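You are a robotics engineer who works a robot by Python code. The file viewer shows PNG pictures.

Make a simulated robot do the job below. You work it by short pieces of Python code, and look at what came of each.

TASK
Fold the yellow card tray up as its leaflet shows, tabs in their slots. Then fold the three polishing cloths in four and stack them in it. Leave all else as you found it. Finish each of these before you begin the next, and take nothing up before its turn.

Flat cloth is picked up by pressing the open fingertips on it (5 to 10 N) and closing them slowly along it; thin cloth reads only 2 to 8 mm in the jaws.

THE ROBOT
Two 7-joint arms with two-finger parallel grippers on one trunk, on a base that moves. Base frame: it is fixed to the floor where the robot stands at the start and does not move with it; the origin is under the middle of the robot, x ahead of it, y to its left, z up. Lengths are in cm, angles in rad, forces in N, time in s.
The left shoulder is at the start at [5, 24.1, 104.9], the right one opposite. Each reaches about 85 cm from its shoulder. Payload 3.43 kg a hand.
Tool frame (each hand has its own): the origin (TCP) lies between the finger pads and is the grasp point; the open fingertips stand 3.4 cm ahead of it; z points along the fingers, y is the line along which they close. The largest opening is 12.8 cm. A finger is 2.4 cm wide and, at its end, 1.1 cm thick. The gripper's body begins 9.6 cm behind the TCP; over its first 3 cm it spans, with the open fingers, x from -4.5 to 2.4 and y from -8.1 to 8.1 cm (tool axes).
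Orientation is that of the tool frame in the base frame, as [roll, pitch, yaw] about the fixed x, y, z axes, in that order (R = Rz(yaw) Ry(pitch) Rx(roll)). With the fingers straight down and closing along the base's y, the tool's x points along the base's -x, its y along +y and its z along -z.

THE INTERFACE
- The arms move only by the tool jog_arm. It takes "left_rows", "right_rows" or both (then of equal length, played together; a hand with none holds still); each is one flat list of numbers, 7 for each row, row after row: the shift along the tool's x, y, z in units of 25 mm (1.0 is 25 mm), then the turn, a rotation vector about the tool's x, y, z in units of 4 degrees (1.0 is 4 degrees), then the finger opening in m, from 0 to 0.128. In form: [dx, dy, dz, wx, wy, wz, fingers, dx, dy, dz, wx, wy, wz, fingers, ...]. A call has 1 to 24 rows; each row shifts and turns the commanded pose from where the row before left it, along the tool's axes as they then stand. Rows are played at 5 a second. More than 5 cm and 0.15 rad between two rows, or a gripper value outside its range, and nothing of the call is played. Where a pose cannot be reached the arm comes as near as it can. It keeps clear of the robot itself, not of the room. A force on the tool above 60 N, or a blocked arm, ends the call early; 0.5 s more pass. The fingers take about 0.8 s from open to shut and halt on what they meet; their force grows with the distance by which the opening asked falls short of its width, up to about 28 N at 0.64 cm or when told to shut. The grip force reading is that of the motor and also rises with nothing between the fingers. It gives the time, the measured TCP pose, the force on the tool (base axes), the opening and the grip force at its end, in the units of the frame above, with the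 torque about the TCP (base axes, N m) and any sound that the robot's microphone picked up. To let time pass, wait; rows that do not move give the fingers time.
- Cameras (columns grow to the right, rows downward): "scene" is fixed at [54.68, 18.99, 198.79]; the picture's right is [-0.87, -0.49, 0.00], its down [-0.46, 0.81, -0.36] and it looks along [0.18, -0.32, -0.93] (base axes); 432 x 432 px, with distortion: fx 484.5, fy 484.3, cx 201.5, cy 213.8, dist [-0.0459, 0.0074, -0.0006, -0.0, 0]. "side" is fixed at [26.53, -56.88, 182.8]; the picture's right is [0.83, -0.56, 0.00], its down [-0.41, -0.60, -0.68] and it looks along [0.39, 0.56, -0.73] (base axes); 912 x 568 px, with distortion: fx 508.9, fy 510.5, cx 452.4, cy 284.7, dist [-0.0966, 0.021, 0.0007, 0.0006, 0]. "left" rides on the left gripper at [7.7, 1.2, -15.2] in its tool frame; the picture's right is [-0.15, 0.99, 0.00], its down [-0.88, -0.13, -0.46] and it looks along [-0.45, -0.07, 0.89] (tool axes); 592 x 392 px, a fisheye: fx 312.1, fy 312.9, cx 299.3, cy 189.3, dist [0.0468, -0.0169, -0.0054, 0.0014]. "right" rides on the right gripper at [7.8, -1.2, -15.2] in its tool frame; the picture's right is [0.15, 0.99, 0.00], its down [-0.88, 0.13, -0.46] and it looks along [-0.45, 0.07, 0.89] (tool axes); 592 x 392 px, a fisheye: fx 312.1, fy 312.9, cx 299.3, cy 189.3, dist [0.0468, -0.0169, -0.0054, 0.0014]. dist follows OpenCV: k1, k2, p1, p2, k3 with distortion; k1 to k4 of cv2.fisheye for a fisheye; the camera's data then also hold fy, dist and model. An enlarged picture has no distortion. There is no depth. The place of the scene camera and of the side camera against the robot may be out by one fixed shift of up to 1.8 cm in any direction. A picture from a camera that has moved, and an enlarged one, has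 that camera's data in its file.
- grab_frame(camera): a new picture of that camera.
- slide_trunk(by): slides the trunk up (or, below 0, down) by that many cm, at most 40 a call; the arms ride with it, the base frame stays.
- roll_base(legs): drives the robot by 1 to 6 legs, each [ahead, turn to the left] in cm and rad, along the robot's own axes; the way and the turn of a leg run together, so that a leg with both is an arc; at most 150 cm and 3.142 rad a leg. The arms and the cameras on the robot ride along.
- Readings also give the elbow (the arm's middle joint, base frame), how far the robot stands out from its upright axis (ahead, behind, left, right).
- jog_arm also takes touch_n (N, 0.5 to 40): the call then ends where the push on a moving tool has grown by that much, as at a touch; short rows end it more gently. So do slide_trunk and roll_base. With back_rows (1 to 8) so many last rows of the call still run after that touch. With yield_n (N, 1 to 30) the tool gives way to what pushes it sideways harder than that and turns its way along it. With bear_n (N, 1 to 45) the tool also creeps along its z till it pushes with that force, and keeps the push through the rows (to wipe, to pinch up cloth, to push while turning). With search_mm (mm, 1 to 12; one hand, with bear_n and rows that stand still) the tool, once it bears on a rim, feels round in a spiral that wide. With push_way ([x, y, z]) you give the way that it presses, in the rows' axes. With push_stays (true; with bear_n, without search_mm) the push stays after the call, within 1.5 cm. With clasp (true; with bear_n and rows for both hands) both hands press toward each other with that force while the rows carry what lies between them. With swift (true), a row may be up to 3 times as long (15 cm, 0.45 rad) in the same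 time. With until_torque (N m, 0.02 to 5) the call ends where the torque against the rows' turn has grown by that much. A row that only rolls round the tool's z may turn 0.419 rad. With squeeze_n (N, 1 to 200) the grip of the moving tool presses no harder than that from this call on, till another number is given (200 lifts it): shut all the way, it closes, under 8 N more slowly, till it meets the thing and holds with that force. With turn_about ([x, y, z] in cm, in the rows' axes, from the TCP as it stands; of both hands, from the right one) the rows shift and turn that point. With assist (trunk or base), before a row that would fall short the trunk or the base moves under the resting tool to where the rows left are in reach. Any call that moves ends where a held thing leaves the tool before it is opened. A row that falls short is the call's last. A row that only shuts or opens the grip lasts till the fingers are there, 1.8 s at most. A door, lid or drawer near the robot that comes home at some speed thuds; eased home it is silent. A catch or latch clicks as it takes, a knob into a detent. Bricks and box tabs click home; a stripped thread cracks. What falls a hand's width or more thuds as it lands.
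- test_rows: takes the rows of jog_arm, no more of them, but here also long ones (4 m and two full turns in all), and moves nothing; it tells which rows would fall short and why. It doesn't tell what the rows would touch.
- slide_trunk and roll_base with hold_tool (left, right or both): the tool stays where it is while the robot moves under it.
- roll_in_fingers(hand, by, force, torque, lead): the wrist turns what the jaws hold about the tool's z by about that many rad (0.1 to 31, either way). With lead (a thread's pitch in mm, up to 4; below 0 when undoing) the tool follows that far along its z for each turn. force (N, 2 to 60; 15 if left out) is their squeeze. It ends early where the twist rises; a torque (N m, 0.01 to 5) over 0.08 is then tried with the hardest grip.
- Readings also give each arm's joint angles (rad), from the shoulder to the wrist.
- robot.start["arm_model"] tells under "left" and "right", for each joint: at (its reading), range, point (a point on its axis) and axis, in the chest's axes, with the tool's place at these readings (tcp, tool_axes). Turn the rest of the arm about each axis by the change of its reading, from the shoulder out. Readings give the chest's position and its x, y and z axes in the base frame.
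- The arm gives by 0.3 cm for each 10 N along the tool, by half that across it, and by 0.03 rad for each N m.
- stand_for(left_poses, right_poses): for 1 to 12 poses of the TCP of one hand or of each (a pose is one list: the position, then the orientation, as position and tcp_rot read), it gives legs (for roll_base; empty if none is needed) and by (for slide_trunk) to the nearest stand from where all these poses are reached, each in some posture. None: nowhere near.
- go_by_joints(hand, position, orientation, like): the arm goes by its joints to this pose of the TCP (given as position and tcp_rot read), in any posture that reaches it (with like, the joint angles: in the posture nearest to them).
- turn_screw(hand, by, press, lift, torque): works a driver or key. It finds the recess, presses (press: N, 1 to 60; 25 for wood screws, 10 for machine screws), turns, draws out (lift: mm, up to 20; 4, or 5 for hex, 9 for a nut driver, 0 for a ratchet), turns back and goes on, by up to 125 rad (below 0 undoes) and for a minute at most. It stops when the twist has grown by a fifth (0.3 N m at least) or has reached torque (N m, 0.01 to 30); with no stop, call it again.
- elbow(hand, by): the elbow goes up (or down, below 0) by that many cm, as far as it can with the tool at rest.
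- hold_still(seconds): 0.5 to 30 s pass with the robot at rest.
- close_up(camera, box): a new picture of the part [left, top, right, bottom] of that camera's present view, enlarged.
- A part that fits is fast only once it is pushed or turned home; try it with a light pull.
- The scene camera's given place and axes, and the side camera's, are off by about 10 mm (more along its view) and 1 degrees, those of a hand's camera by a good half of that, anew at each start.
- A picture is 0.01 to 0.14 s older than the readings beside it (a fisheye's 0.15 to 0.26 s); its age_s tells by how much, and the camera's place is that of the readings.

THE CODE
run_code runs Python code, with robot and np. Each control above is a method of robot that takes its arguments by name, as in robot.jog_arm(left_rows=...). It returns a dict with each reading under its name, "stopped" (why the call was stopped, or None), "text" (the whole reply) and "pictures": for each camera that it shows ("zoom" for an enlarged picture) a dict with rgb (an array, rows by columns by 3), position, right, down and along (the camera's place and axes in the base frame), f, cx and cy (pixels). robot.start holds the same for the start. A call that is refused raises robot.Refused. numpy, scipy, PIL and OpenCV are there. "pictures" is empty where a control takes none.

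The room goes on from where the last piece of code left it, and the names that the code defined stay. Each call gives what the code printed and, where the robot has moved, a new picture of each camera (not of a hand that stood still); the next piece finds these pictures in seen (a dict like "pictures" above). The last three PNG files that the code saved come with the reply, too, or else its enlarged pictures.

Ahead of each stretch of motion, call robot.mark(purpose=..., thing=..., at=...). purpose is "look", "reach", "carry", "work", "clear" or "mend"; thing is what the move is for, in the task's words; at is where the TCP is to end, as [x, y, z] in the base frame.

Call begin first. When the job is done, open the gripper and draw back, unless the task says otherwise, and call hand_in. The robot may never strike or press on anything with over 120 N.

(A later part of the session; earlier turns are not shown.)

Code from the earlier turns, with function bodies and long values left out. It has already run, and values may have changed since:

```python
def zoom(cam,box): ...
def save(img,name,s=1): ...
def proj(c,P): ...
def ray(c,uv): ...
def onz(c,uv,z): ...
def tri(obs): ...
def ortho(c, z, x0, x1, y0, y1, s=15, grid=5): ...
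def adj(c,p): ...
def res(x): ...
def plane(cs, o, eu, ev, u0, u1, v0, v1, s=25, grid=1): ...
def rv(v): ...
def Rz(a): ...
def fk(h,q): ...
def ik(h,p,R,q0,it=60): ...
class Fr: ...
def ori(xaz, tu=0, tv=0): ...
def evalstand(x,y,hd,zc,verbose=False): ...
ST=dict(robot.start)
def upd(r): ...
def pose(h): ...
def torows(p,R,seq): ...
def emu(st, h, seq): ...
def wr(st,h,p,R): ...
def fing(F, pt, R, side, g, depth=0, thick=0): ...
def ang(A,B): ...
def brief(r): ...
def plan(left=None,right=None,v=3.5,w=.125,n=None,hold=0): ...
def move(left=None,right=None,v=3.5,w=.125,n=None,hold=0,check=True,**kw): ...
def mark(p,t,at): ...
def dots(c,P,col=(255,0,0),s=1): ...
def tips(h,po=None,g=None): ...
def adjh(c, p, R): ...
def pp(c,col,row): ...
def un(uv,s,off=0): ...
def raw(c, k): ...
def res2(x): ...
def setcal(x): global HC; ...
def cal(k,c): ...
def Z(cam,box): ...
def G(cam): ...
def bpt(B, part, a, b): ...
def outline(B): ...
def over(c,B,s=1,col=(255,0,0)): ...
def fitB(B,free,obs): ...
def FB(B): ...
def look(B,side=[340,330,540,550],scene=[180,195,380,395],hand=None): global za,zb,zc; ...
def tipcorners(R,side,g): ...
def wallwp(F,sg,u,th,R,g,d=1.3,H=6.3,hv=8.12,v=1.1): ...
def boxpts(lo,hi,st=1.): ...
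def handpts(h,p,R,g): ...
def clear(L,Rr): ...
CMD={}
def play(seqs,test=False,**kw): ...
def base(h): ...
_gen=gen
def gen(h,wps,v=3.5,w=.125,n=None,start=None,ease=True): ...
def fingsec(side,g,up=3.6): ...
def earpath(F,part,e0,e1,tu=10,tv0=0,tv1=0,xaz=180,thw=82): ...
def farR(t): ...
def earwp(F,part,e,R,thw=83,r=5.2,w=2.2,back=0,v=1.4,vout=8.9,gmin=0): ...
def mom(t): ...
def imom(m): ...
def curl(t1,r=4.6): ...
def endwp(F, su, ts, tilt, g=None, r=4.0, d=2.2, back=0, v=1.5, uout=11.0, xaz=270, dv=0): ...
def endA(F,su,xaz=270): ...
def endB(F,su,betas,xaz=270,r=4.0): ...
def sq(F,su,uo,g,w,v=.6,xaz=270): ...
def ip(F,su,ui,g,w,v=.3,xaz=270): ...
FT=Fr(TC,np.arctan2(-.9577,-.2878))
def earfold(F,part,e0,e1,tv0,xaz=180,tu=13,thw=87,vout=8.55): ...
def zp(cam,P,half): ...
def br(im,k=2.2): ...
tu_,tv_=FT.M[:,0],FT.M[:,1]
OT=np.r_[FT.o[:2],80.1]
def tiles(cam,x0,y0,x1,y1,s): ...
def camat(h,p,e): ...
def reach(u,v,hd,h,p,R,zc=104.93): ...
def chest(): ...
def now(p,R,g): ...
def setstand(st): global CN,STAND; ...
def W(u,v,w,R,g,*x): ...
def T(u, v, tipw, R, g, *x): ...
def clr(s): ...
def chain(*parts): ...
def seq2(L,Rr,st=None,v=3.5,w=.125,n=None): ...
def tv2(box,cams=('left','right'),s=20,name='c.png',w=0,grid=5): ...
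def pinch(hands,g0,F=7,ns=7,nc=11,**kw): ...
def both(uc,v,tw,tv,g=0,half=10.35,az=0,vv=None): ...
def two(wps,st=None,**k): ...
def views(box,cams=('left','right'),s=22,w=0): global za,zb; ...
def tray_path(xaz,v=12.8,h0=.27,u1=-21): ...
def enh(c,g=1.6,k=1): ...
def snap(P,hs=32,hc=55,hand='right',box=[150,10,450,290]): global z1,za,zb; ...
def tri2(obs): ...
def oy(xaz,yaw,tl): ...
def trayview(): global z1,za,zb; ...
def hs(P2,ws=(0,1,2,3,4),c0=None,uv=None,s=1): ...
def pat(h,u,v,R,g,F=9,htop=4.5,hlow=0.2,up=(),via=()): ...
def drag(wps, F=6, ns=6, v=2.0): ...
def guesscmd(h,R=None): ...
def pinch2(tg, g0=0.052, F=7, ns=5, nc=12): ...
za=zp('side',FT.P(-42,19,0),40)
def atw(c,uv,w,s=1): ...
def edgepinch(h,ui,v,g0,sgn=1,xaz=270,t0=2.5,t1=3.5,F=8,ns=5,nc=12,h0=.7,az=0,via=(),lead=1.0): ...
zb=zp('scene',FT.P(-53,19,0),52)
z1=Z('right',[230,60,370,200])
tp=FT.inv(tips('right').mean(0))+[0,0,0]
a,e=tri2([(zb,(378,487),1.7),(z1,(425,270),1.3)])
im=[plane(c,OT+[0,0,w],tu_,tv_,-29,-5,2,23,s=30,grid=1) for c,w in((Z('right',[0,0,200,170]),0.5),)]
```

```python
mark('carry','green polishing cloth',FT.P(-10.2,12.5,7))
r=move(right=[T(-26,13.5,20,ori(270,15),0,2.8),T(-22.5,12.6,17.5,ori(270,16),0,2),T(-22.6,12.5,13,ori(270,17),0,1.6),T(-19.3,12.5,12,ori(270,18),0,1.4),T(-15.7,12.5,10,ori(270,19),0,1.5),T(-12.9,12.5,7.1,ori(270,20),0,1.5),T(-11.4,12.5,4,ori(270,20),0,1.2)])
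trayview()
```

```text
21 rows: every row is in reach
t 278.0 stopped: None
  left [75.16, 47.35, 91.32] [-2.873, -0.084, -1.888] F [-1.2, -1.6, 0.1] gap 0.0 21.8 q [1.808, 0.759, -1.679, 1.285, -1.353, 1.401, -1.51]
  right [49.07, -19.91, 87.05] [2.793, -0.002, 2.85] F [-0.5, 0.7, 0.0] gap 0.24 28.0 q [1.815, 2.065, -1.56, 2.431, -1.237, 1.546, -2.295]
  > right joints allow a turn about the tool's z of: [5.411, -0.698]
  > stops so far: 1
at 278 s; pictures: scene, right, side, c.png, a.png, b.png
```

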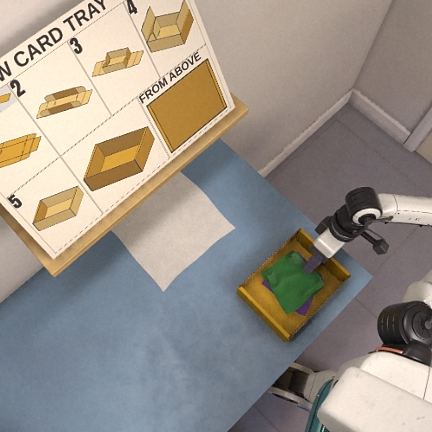

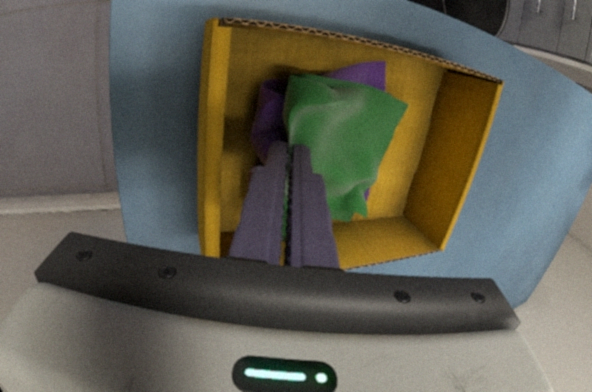

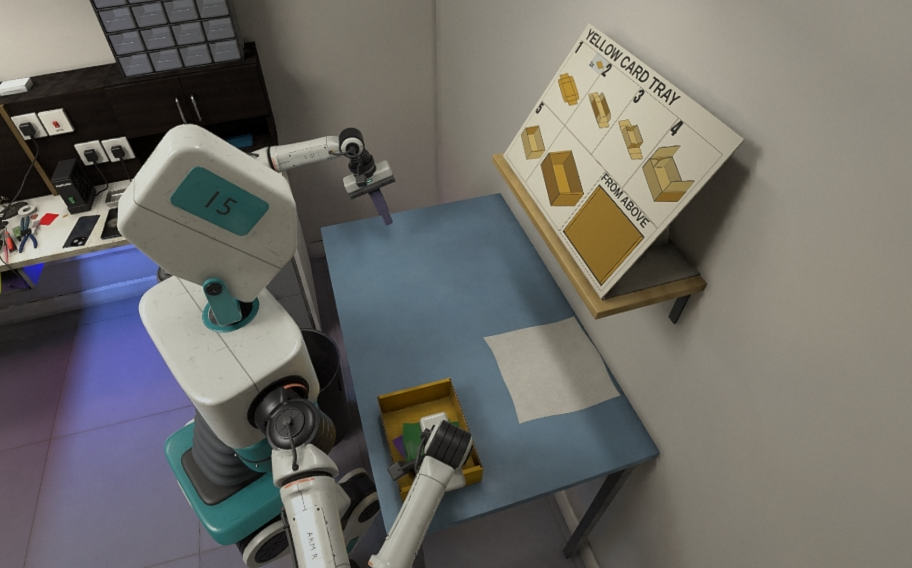

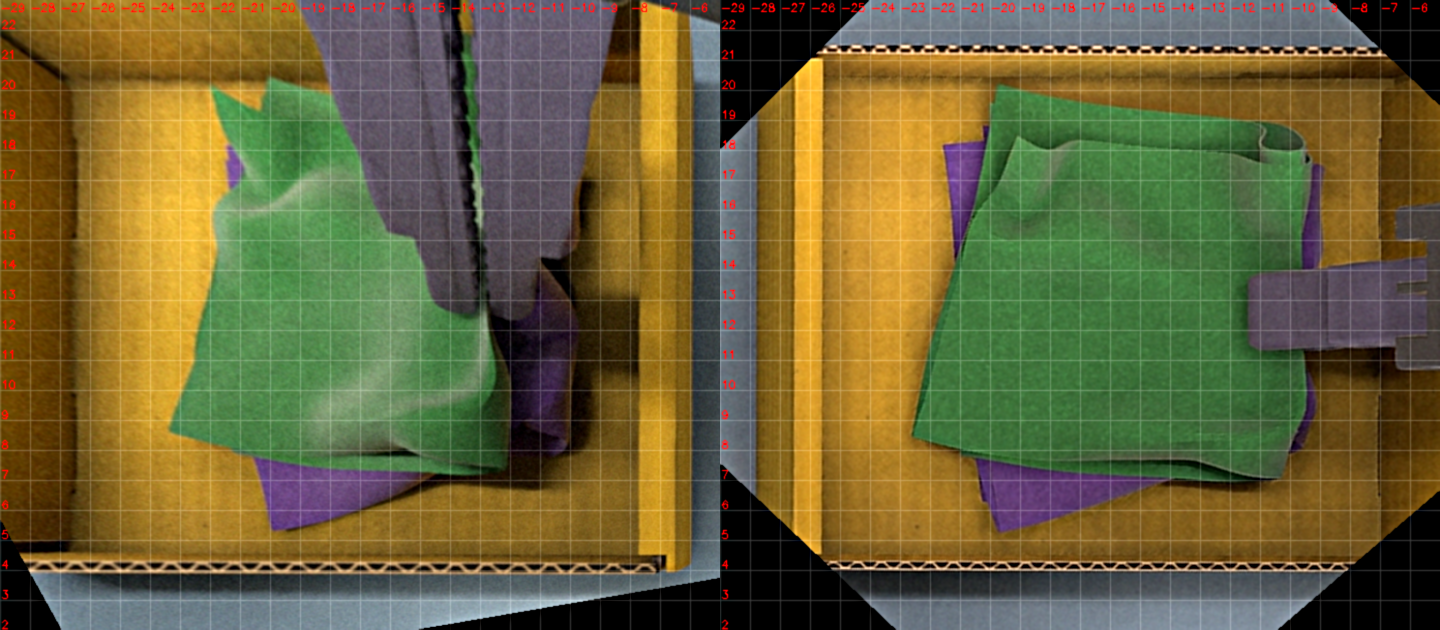

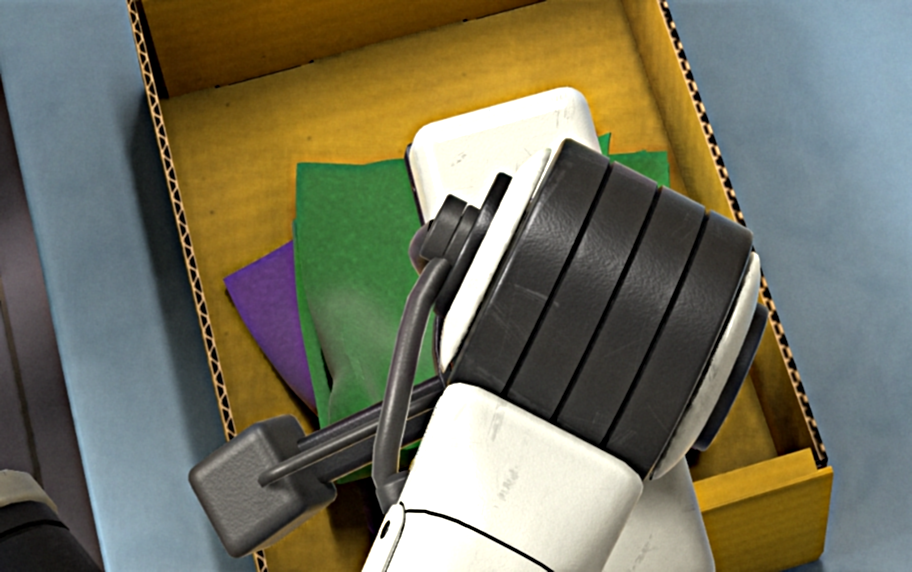

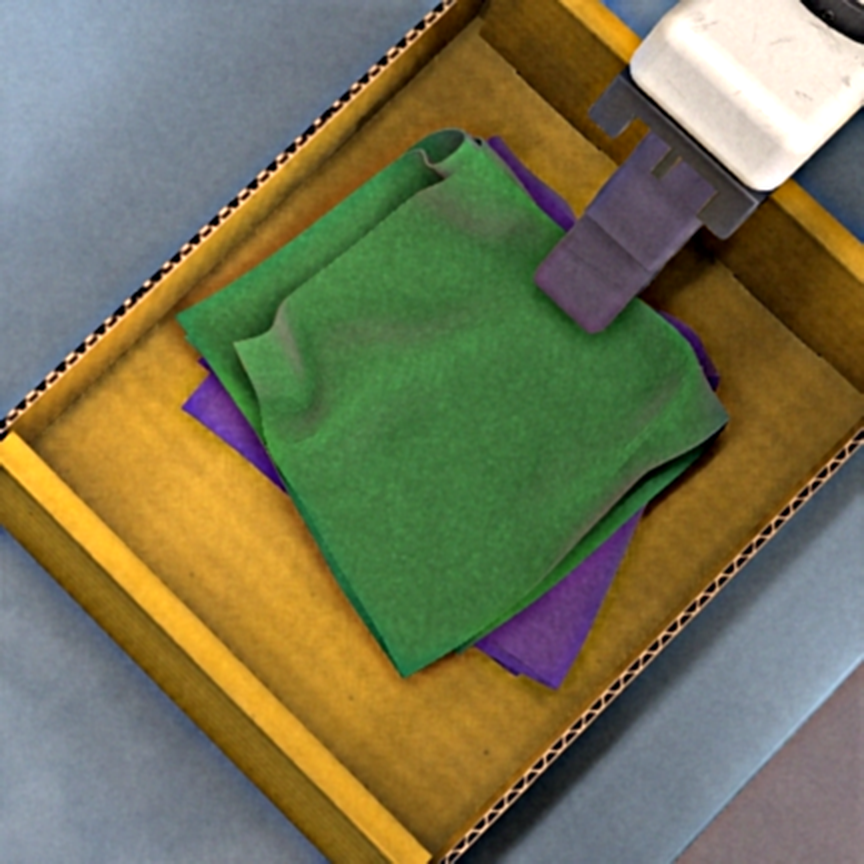

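```python
mark('carry','green polishing cloth',FT.P(-10.4,12.5,5))
r=move(right=[T(-11.2,12.5,1.9,ori(273,16),0,.9)],squeeze_n=200)
mark('clear','green polishing cloth',FT.P(-14,16,13))
r=move(right=[T(-11.7,12.5,2.0,ori(273,14),.018),T(-11.7,12.6,2.6,ori(273,11),.02,.6),T(-11.7,13,7,ori(272,7),.02,2),T(-14,17,10.5,ori(262,3),.02,2.2)])
trayview()
```

```text
4 rows: every row is in reach
t 279.2 stopped: None
  left [75.16, 47.35, 91.31] [-2.873, -0.084, -1.888] F [-1.0, -1.7, -0.1] gap 0.0 22.5 q [1.808, 0.761, -1.679, 1.285, -1.354, 1.401, -1.51]
  right [49.07, -20.02, 85.15] [2.859, 0.017, 2.897] F [-3.2, 1.8, 1.3] gap 0.24 27.7 q [1.808, 2.04, -1.623, 2.461, -1.335, 1.532, -2.306]
  > right joints allow a turn about the tool's z of: [5.411, -0.698]
  > stops so far: 1
8 rows: every row is in reach
t 281.4 stopped: None
  left [75.17, 47.34, 91.32] [-2.873, -0.084, -1.888] F [-0.1, -1.2, 1.1] gap 0.0 21.5 q [1.808, 0.759, -1.679, 1.285, -1.354, 1.401, -1.51]
  right [54.39, -17.88, 93.93] [3.086, -0.011, 2.712] F [-3.0, 1.9, 1.4] gap 1.95 0.1 q [1.838, 1.529, -1.356, 2.272, -1.216, 1.873, -1.749]
  > right joints allow a turn about the tool's z of: [4.712, -1.222]
  > stops so far: 1
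at 281 s; pictures: scene, right, side, c.png, a.png, b.png
```

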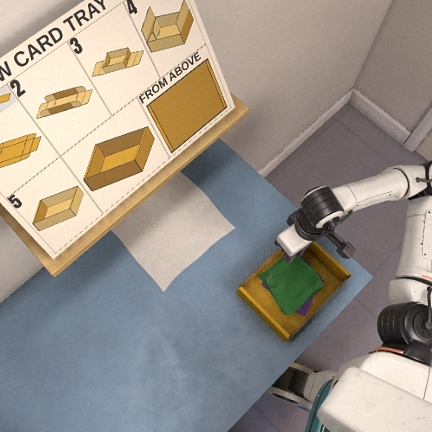

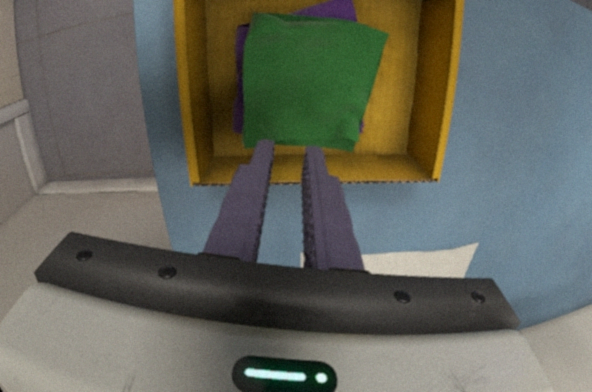

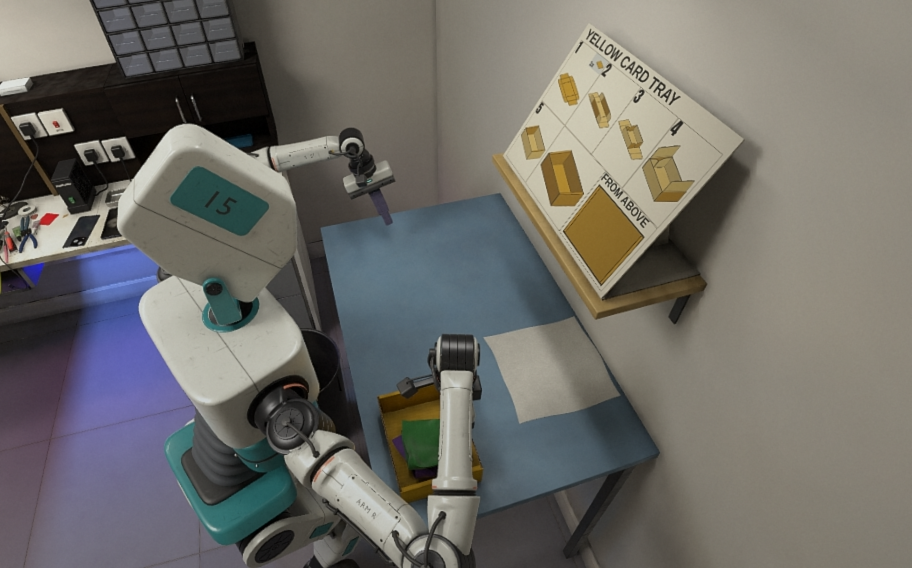

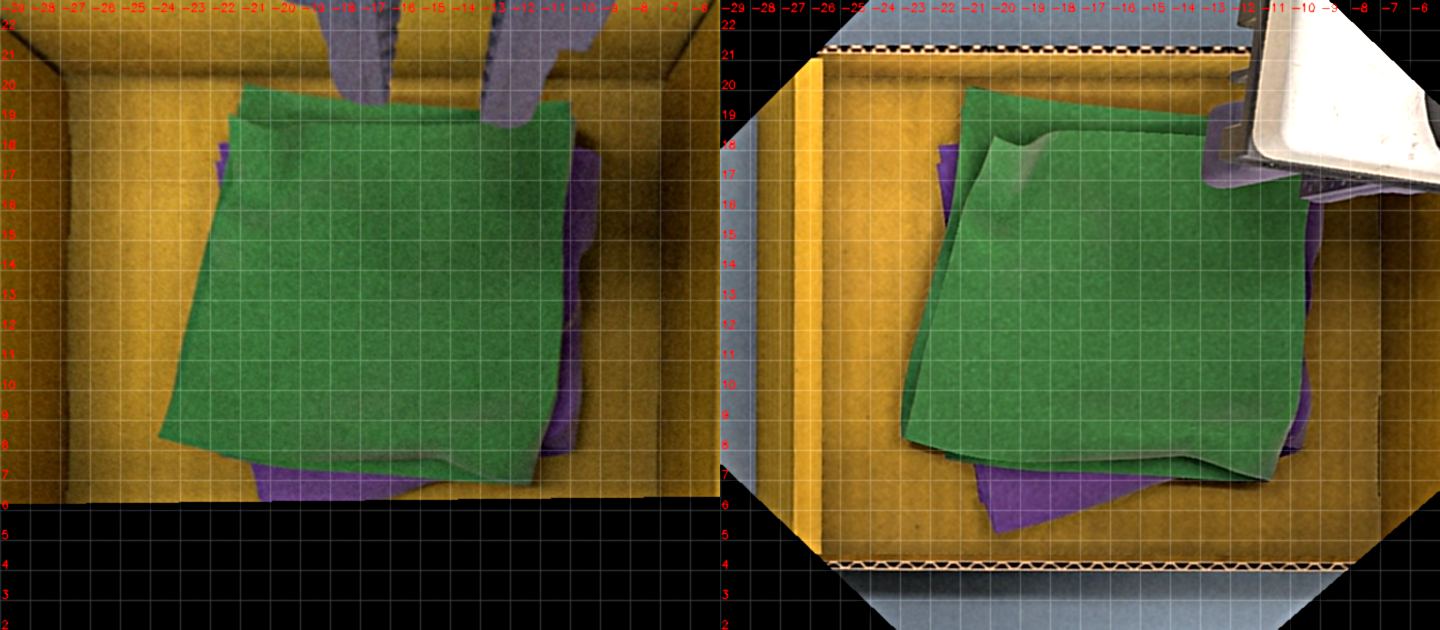

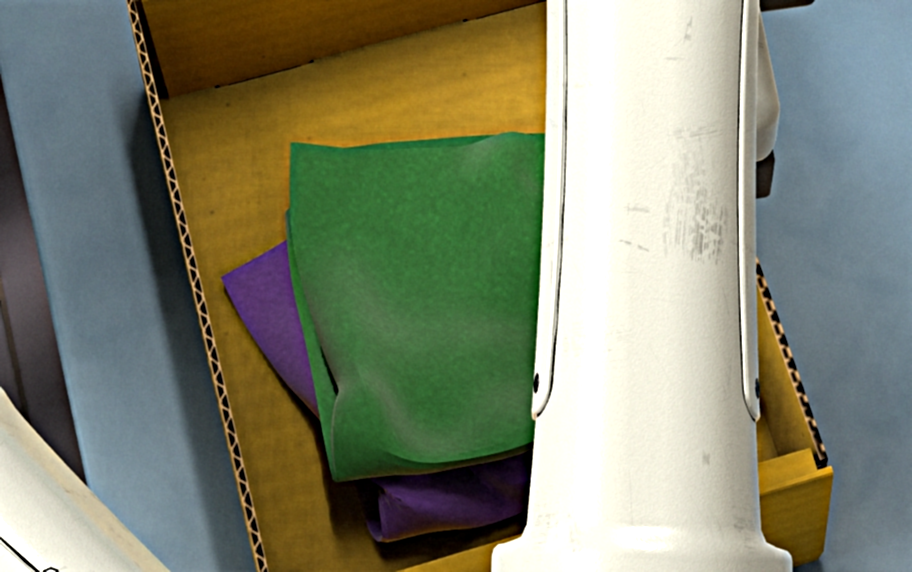

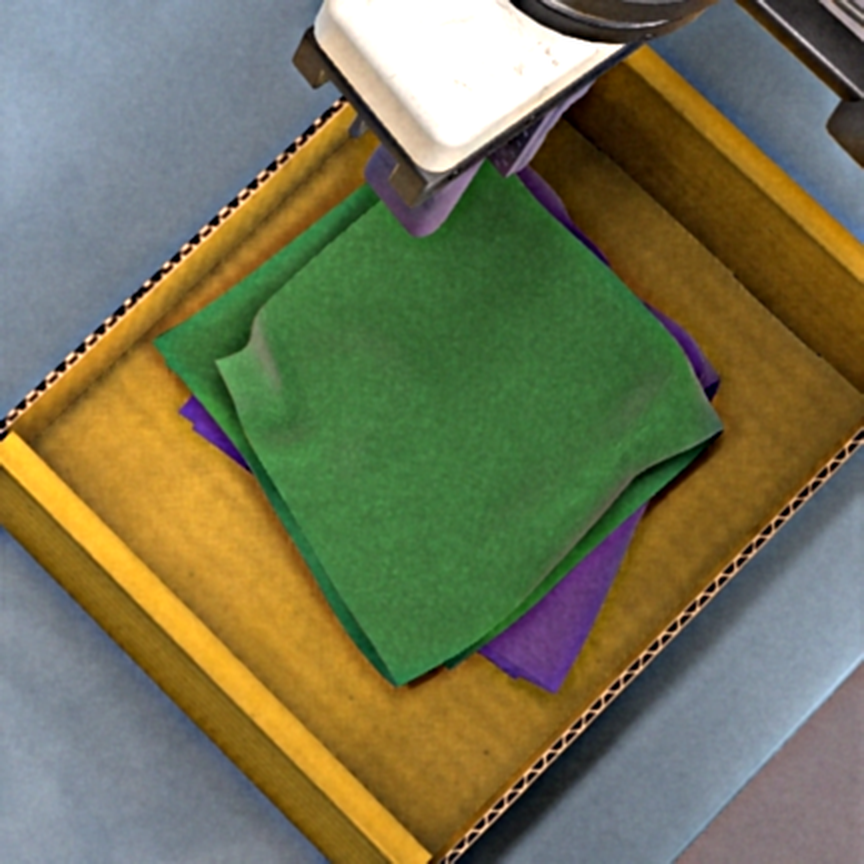

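```python
for tl in(-26,-30,-34):
    Lg=[T(-48,31,6,ori(0,-3,tl),0),T(-38.4,36.4,1.5,ori(0,-3,tl),0,2.5)]
    Rg=[T(-15.5,24,10.5,ori(232,3,-6),.01),T(-17.5,34,5.5,ori(186,3,-20),0),T(-18,36,1.4,ori(180,3,-22),0,2)]
    A=seq2(Lg,Rg,w=.14);print(tl,min(clr(A)),clr(A)[-6:])
    B=seq2([T(-52.7,25.4,.6,ori(0,-3,tl),0),T(-56.4,15.9,.6,ori(0,-3,tl),0)],[T(-32.3,25,.5,ori(180,3,-22),0),T(-36,15.5,.5,ori(180,3,-22),0)],st=A)
    play(chain(A,B),test=True)
zs=zp('side',FT.P(-28,45,0),80);save(plane(zs,OT,tu_,tv_,-45,-10,28,62,s=22,grid=1),'a.png')
```

```text
-26 2.2 [12.1, 9.8, 7.6, 5.4, 3.3, 2.2]
27 rows: left hand would fall short: row 9 (row 9: the arm would meet the robot's body; short by 1.0 cm and 0.0 rad; another posture of the arm reaches the last pose; with assist the robot looks for a place from which the rows are in reach)
-30 2.3 [12.2, 10.0, 7.7, 5.5, 3.3, 2.3]
27 rows: every row is in reach
-34 2.3 [12.5, 10.2, 7.8, 5.6, 3.4, 2.3]
27 rows: every row is in reach
at 281 s; pictures: scene, side, a.png
```

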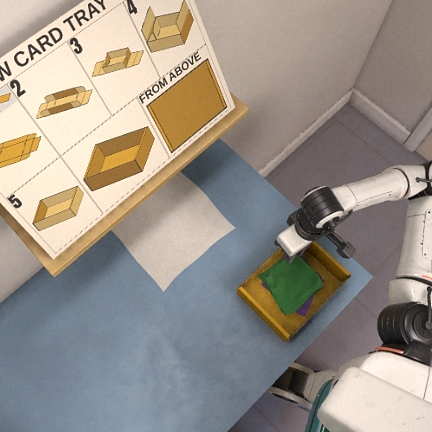

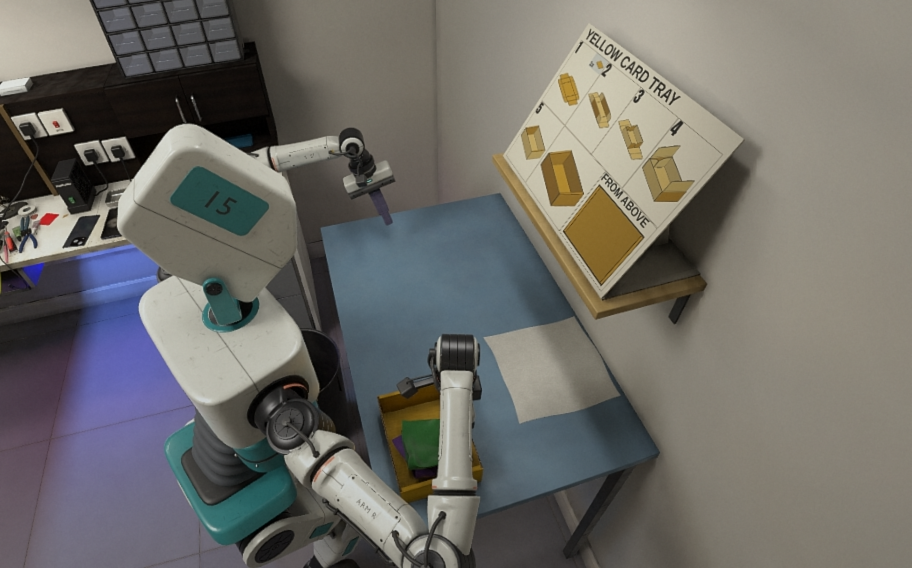

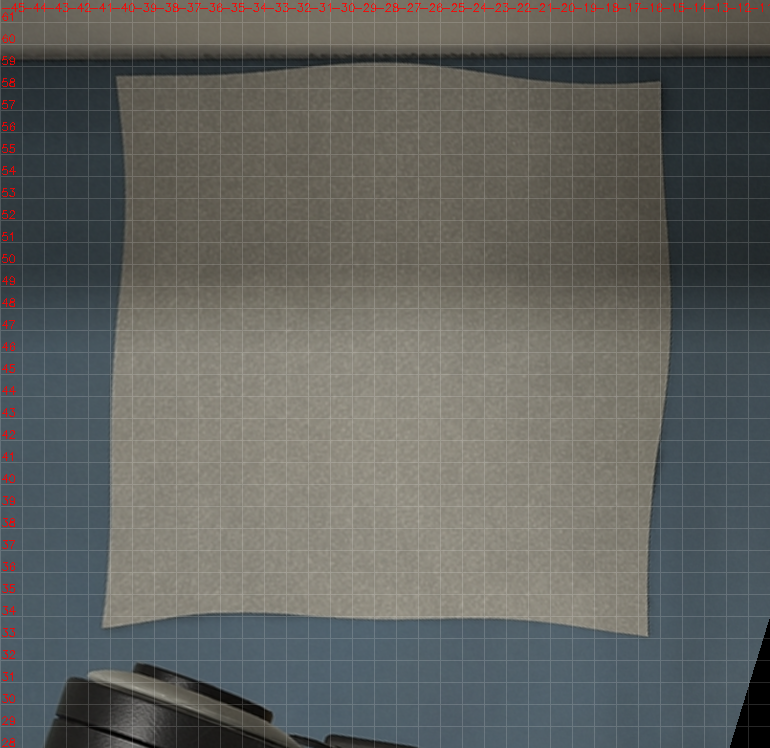

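```python
tl=-32
Lg=[T(-48,31,6,ori(0,-3,tl),0),T(-38.5,36.7,1.5,ori(0,-3,tl),0,2.5)]
Rg=[T(-15.5,24,10.5,ori(232,3,-6),.01),T(-17.4,34,5.5,ori(186,3,-20),0),T(-17.9,36.2,1.3,ori(180,3,-22),0,2)]
A=seq2(Lg,Rg,w=.14);print(min(clr(A)))
mark('reach','white polishing cloth',A['left'][-1][0])
if play(A,test=True): r=play(A)
for h in('left','right'):print(FT.inv(tips(h).mean(0)))
tv2((-46,-10,26,61),s=20,grid=1)
zb=zp('scene',FT.P(-17,12.5,1),50);za=zp('side',FT.P(-17,12.5,1),42);save(enh(za,1.7,.7),'a.png');save(enh(zb,1.3,.8),'b.png',1.7)
```

```text
2.5
17 rows: every row is in reach
t 285.3 stopped: None
  left [78.61, 0.7, 84.27] [-2.59, -0.04, -1.89] F [2.2, -2.3, -0.8] gap 0.0 21.8 q [1.665, -0.279, -1.751, 0.993, -1.789, 1.051, -0.646]
  right [72.66, -19.39, 84.4] [2.752, -0.045, 1.298] F [-0.2, 0.6, 0.5] gap 0.0 21.6 q [1.62, 1.342, -1.593, 2.025, -1.883, 1.379, -0.424]
  > left joints allow a turn about the tool's z of: [2.269, -3.665]
  > right joints allow a turn about the tool's z of: [3.316, -2.443]
  > stops so far: 1
[-38.43420233  36.61320083   1.17656695]
[-17.8123041   36.20727426   1.0579669 ]
at 285 s; pictures: scene, right, left, side, c.png, a.png, b.png
```

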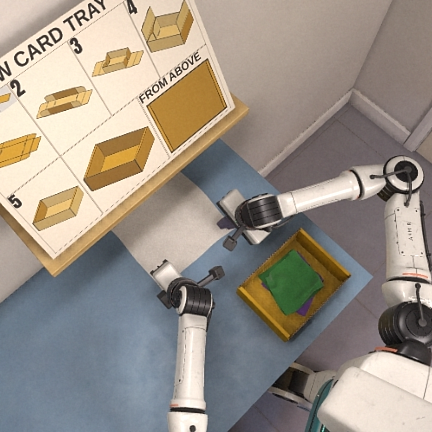

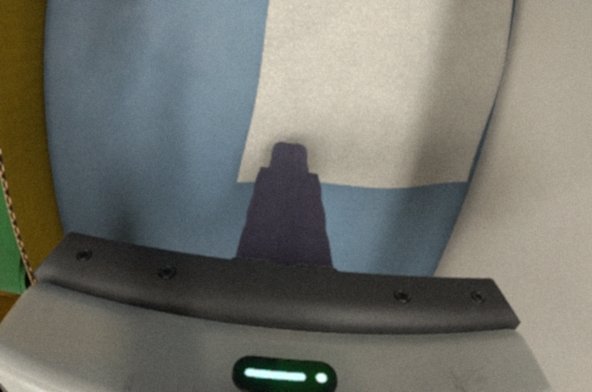

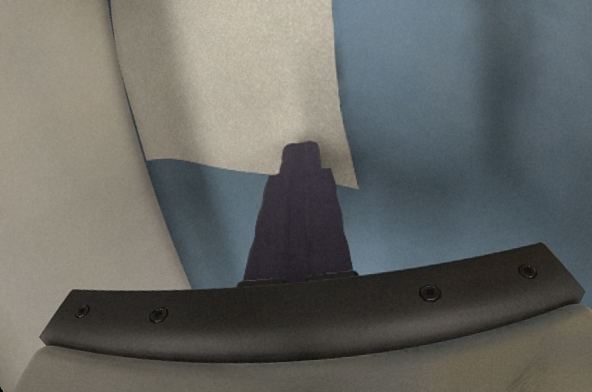

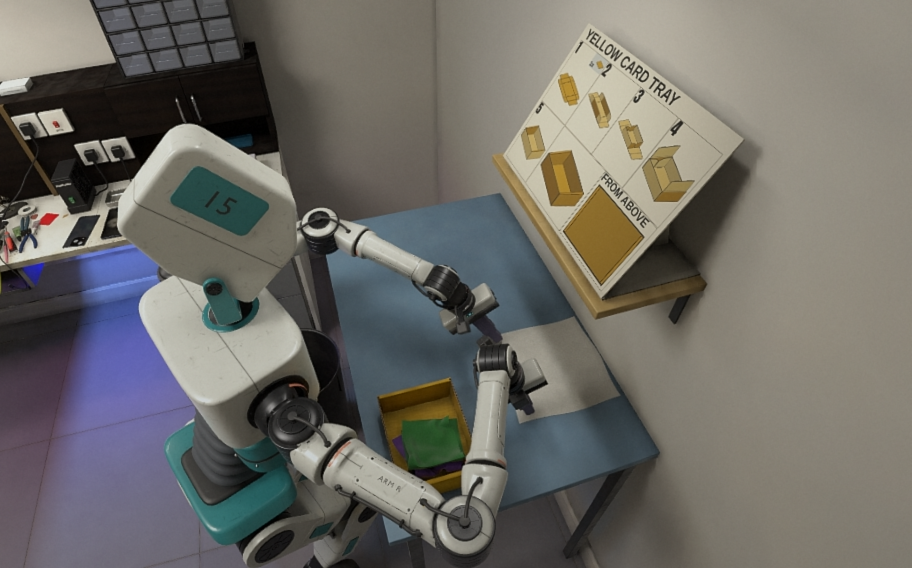

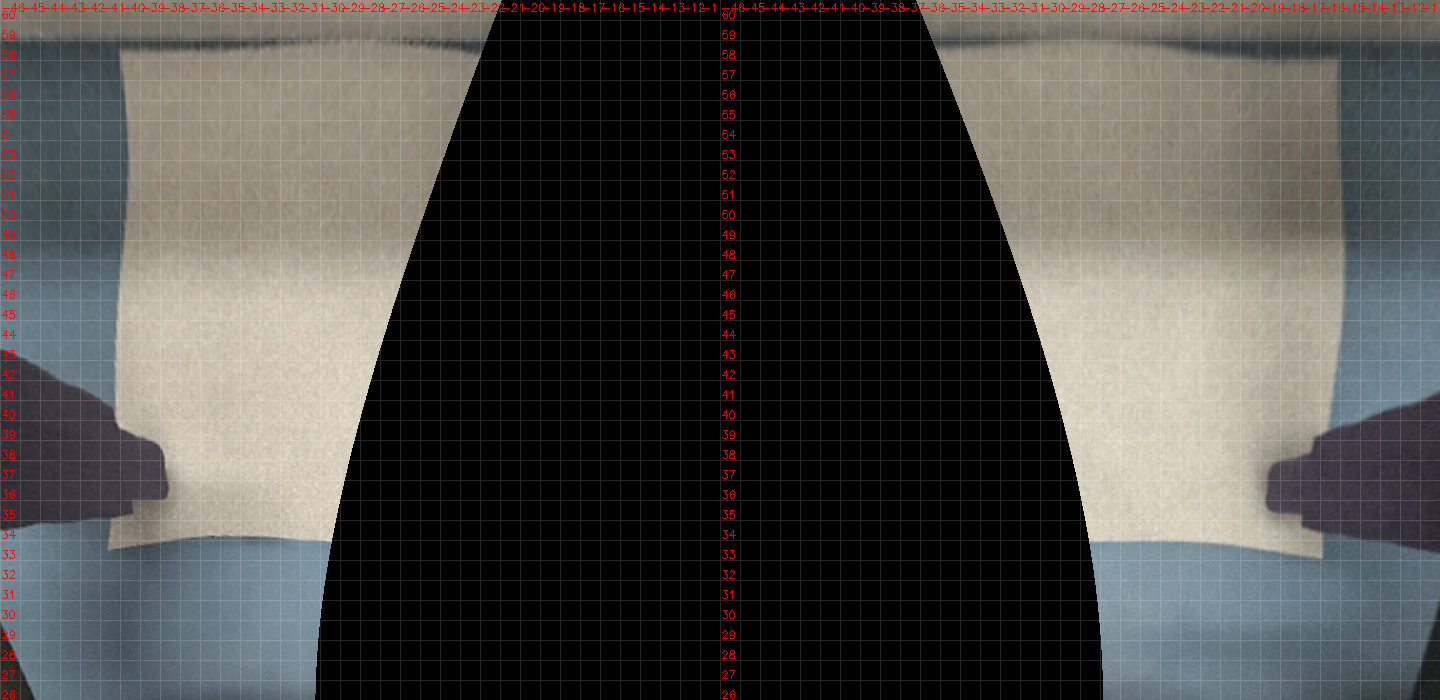

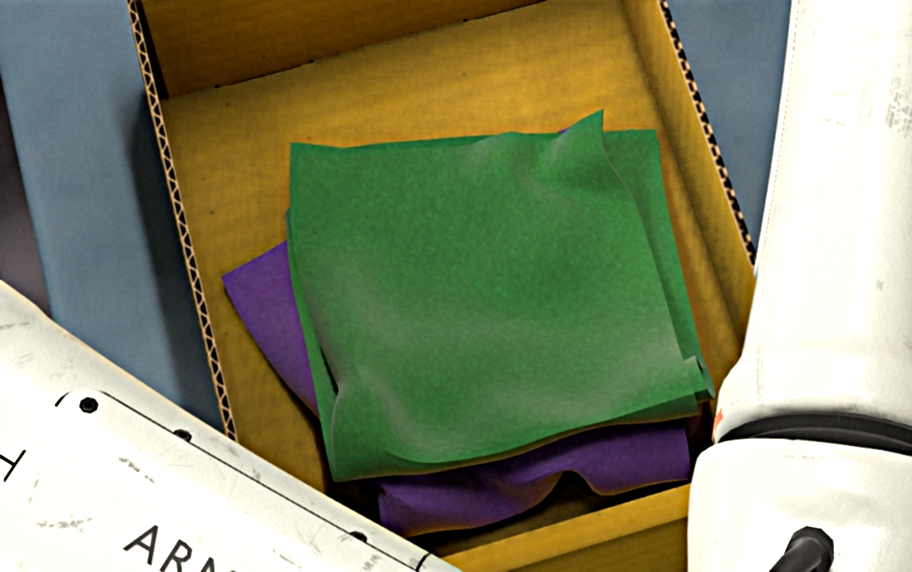

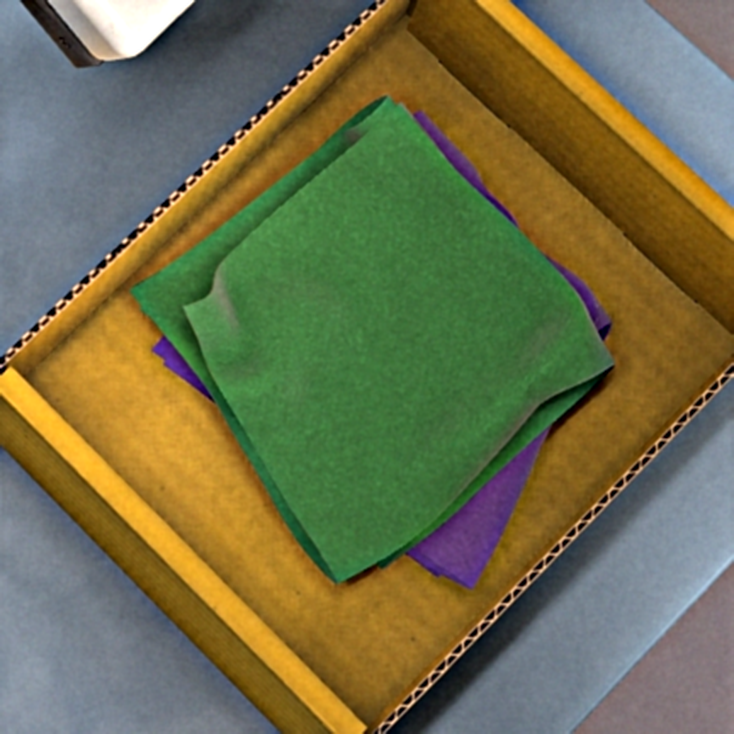

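```python
mark('reach','white polishing cloth',FT.P(-38.4,35,3.3))
S={}
for h,d in(('left',1.1),('right',1.1)):
    p,R=pose(h);S[h]=[(p-[0,0,d*k],R,0) for k in(.45,.8,1,1)]
r=play(S)
for h in('left','right'):print(FT.inv(tips(h).mean(0)),ST[h+'_elbow'])
```

```text
t 286.4 stopped: None
  left [78.7, 0.75, 83.57] [-2.581, -0.04, -1.89] F [-0.4, -1.0, 8.1] gap 0.0 21.9 q [1.651, -0.278, -1.763, 0.993, -1.805, 1.033, -0.637]
  right [72.64, -19.37, 83.7] [2.745, -0.045, 1.298] F [-1.3, 1.5, 6.2] gap 0.0 21.4 q [1.6, 1.342, -1.6, 2.026, -1.904, 1.358, -0.415]
  > left joints allow a turn about the tool's z of: [2.269, -3.665]
  > right joints allow a turn about the tool's z of: [3.316, -2.618]
  > stops so far: 1
[-38.50792553  36.71100036   0.49270685] [51.9, 31.0, 107.2]
[-17.82571248  36.20435301   0.36707417] [42.1, -38.9, 105.4]
at 286 s; pictures: scene, right, left, side
```

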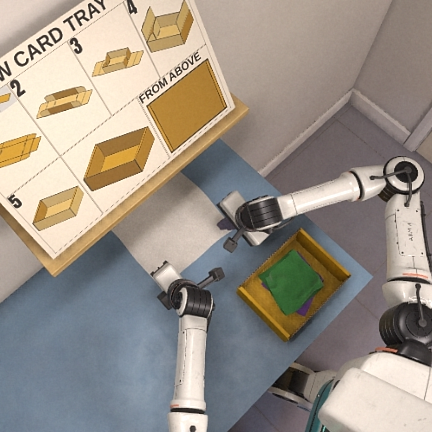

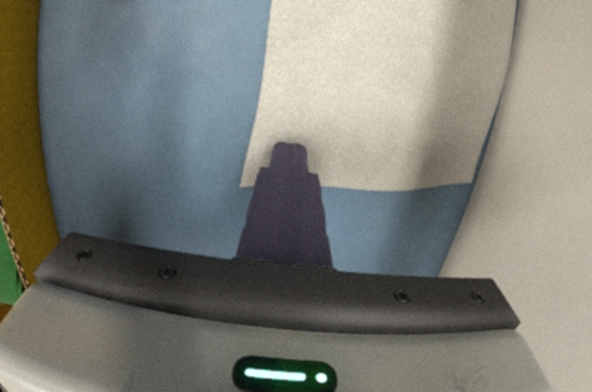

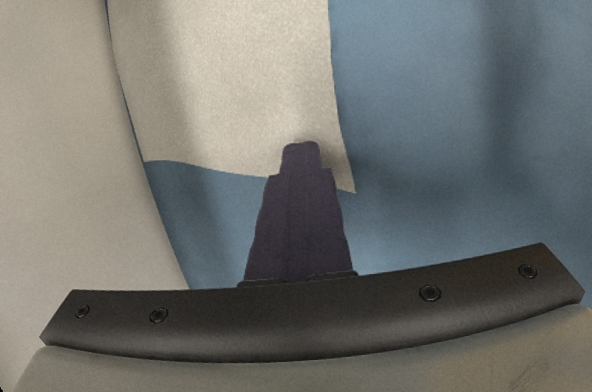

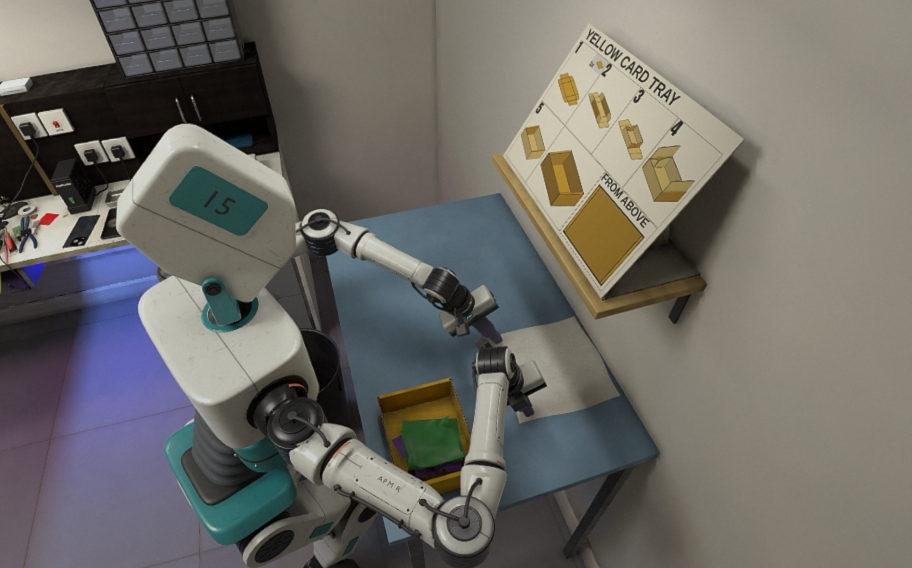

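```python
def slide(wps,v=1.6,dz=(0,0)):
    W_={}
    for h,z in zip(('left','right'),dz):
        p,R=CMD[h];W_[h]=[(p+FT.M@[a,b,z],R,0) for a,b in wps]
    S={h:_gen(h,W_[h],v,.125,None,CMD[h]+(0,),True) for h in W_}
    if not play(S,test=True):return
    r=upd(robot.jog_arm(**{h+'_rows':torows(*CMD[h],s) for h,s in S.items()}));brief(r)
    for h in S:CMD[h]=None if r['stopped'] else S[h][-1][:2]
    return r
mark('work','white polishing cloth',FT.P(-53,24,3.3))
r=slide([(-1.5,-2),(-14.6,-10.8)],dz=(-.03,-.12))
for h in('left','right'):print(FT.inv(tips(h).mean(0)))
zb=zp('scene',FT.P(-42,34,0),80)
tv2((-60,-24,16,52),cams=('left',zb,'right'),s=16,grid=1)
```

```text
13 rows: every row is in reach
t 289.5 stopped: None
  left [72.5, 17.66, 83.55] [-2.578, -0.042, -1.894] F [1.0, -2.6, 7.8] gap 0.0 22.4 q [1.756, 0.328, -1.841, 1.754, -1.927, 0.995, -0.447]
  right [66.55, -2.41, 83.69] [2.742, -0.044, 1.297] F [-1.6, -0.5, 8.7] gap 0.0 21.8 q [1.609, 0.904, -1.606, 2.229, -1.955, 1.583, 0.192]
  > left joints allow a turn about the tool's z of: [2.618, -4.189]
  > right joints allow a turn about the tool's z of: [2.967, -3.316]
  > stops so far: 1
[-52.90513423  25.91444182   0.47837429]
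[-32.31102472  25.50059542   0.36088497]
at 289 s; pictures: scene, right, left, side, c.png
```

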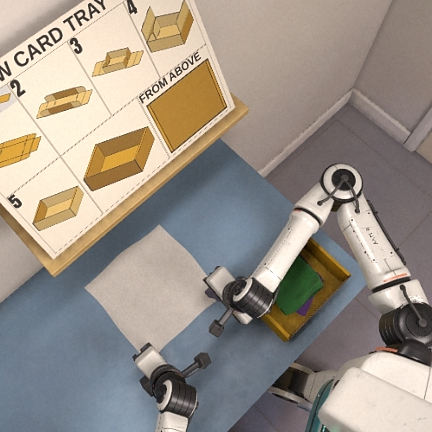

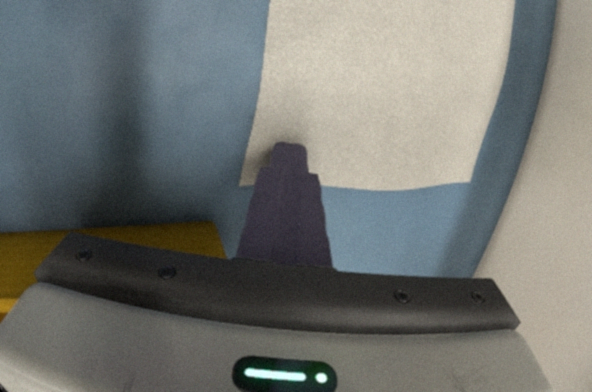

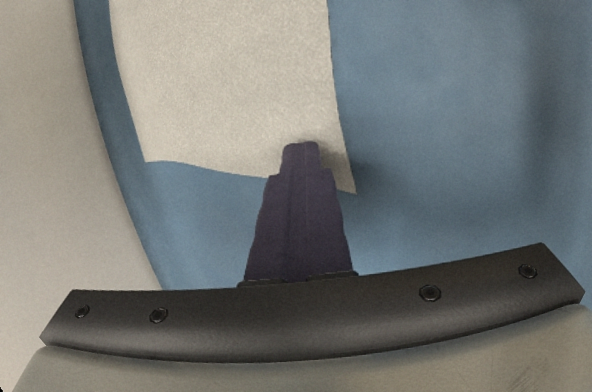

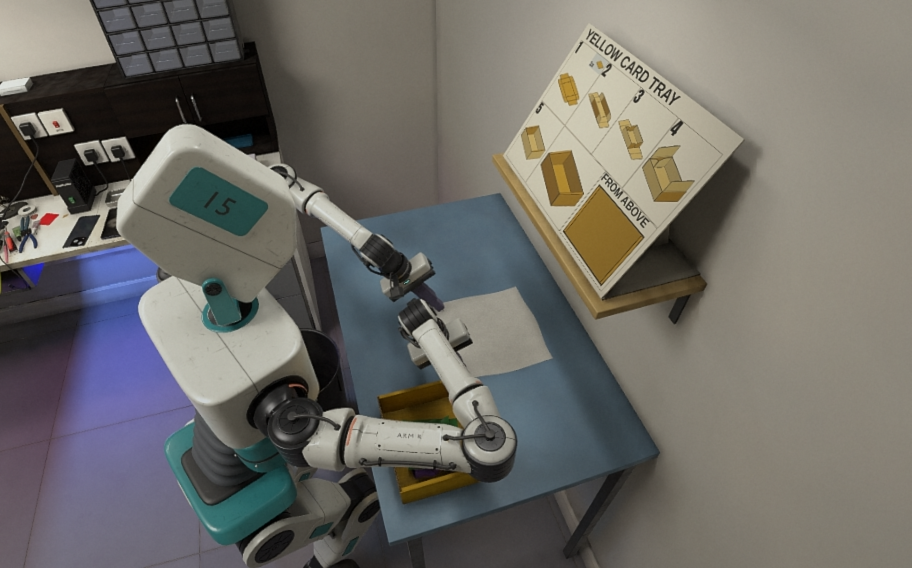

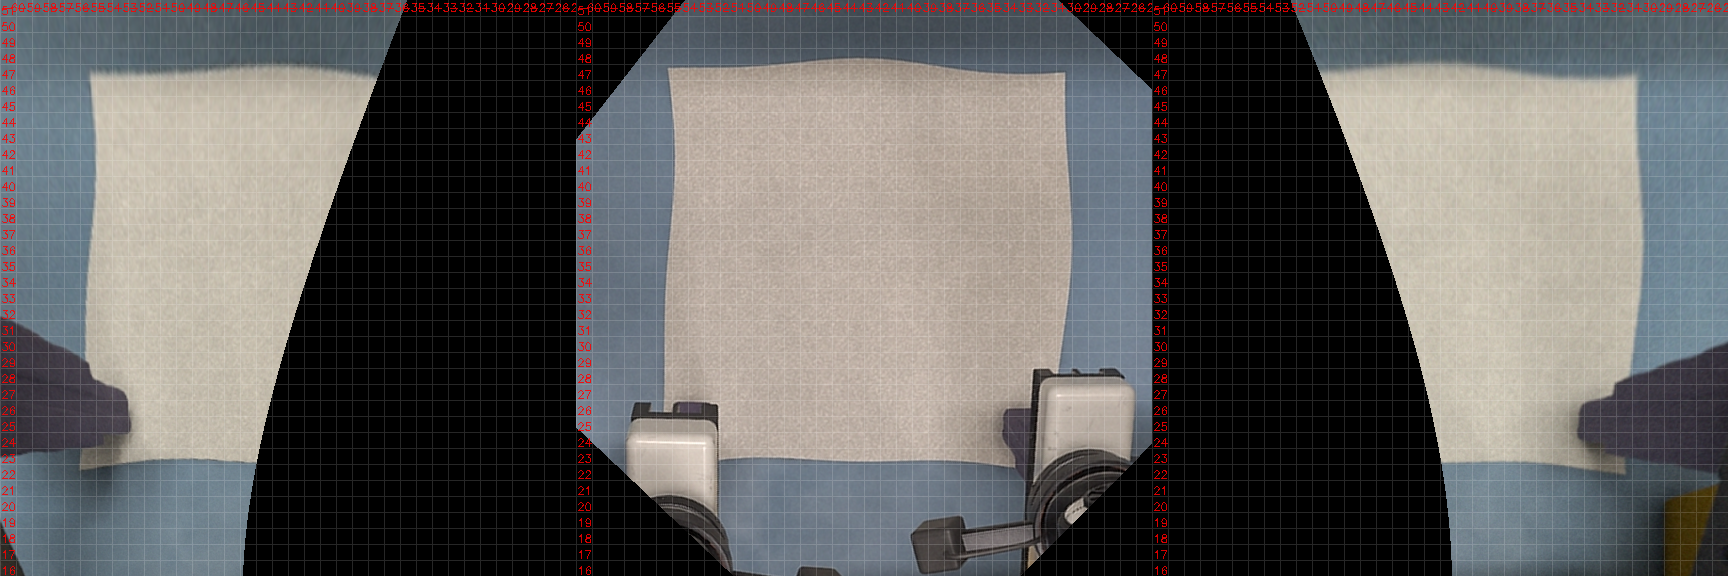

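```python
mark('work','white polishing cloth',FT.P(-56.8,14,3.3))
r=slide([(-2.3,-3.5),(-3.9,-9.9)])
if r and not r['stopped']:
    mark('reach','white polishing cloth',FT.P(-56.2,25.4,4.3))
    A=seq2([T(-56.7,16,2.3,ori(0,-3,-30),0,1.5),T(-56.3,21.5,3,ori(0,-3,-10),.04,2.5),T(-56.2,25.4,1.1,ori(-.8,-3,0),.052,2)],
           [T(-36.1,15.6,2.2,ori(180,3,-21),0,1.5),T(-35.5,21.3,3,ori(180,3,-7),.04,2.5),T(-35.3,25.1,1.1,ori(179.2,3,0),.052,2)])
    print(min(clr(A)))
    if play(A,test=True): r=play(A)
for h in('left','right'):print(FT.inv(tips(h).mean(0)))
tv2((-63,-28,9,42),s=22,grid=1)
```

```text
8 rows: every row is in reach
t 291.5 stopped: None
  left [64.29, 24.29, 83.53] [-2.569, -0.04, -1.895] F [4.0, -2.7, 7.8] gap 0.0 21.5 q [1.81, 0.621, -1.895, 2.168, -2.058, 1.03, -0.309]
  right [58.25, 4.23, 83.69] [2.742, -0.049, 1.299] F [1.6, 0.5, 7.4] gap 0.0 22.7 q [1.609, 0.63, -1.604, 2.384, -1.913, 1.731, 0.597]
  > left joints allow a turn about the tool's z of: [3.142, -4.363]
  > right joints allow a turn about the tool's z of: [2.443, -3.665]
  > stops so far: 1
2.4
8 rows: every row is in reach
t 293.9 stopped: None
  left [74.73, 20.52, 84.39] [-3.136, -0.056, -1.878] F [-0.6, -2.2, 0.1] gap 5.25 0.0 q [1.726, 0.044, -1.775, 0.977, -1.285, 1.468, -1.126]
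  right [68.27, 0.17, 84.56] [-3.138, -0.051, 1.265] F [-2.0, 0.3, 0.8] gap 5.28 0.1 q [1.559, 0.798, -1.464, 1.824, -1.546, 1.616, -0.086]
  > left joints allow a turn about the tool's z of: [1.745, -4.363]
  > right joints allow a turn about the tool's z of: [2.967, -2.793]
  > stops so far: 1
[-56.27277636  25.43139015   0.7953829 ]
[-35.28862915  25.07546574   0.96444266]
at 294 s; pictures: scene, right, left, side, c.png
```

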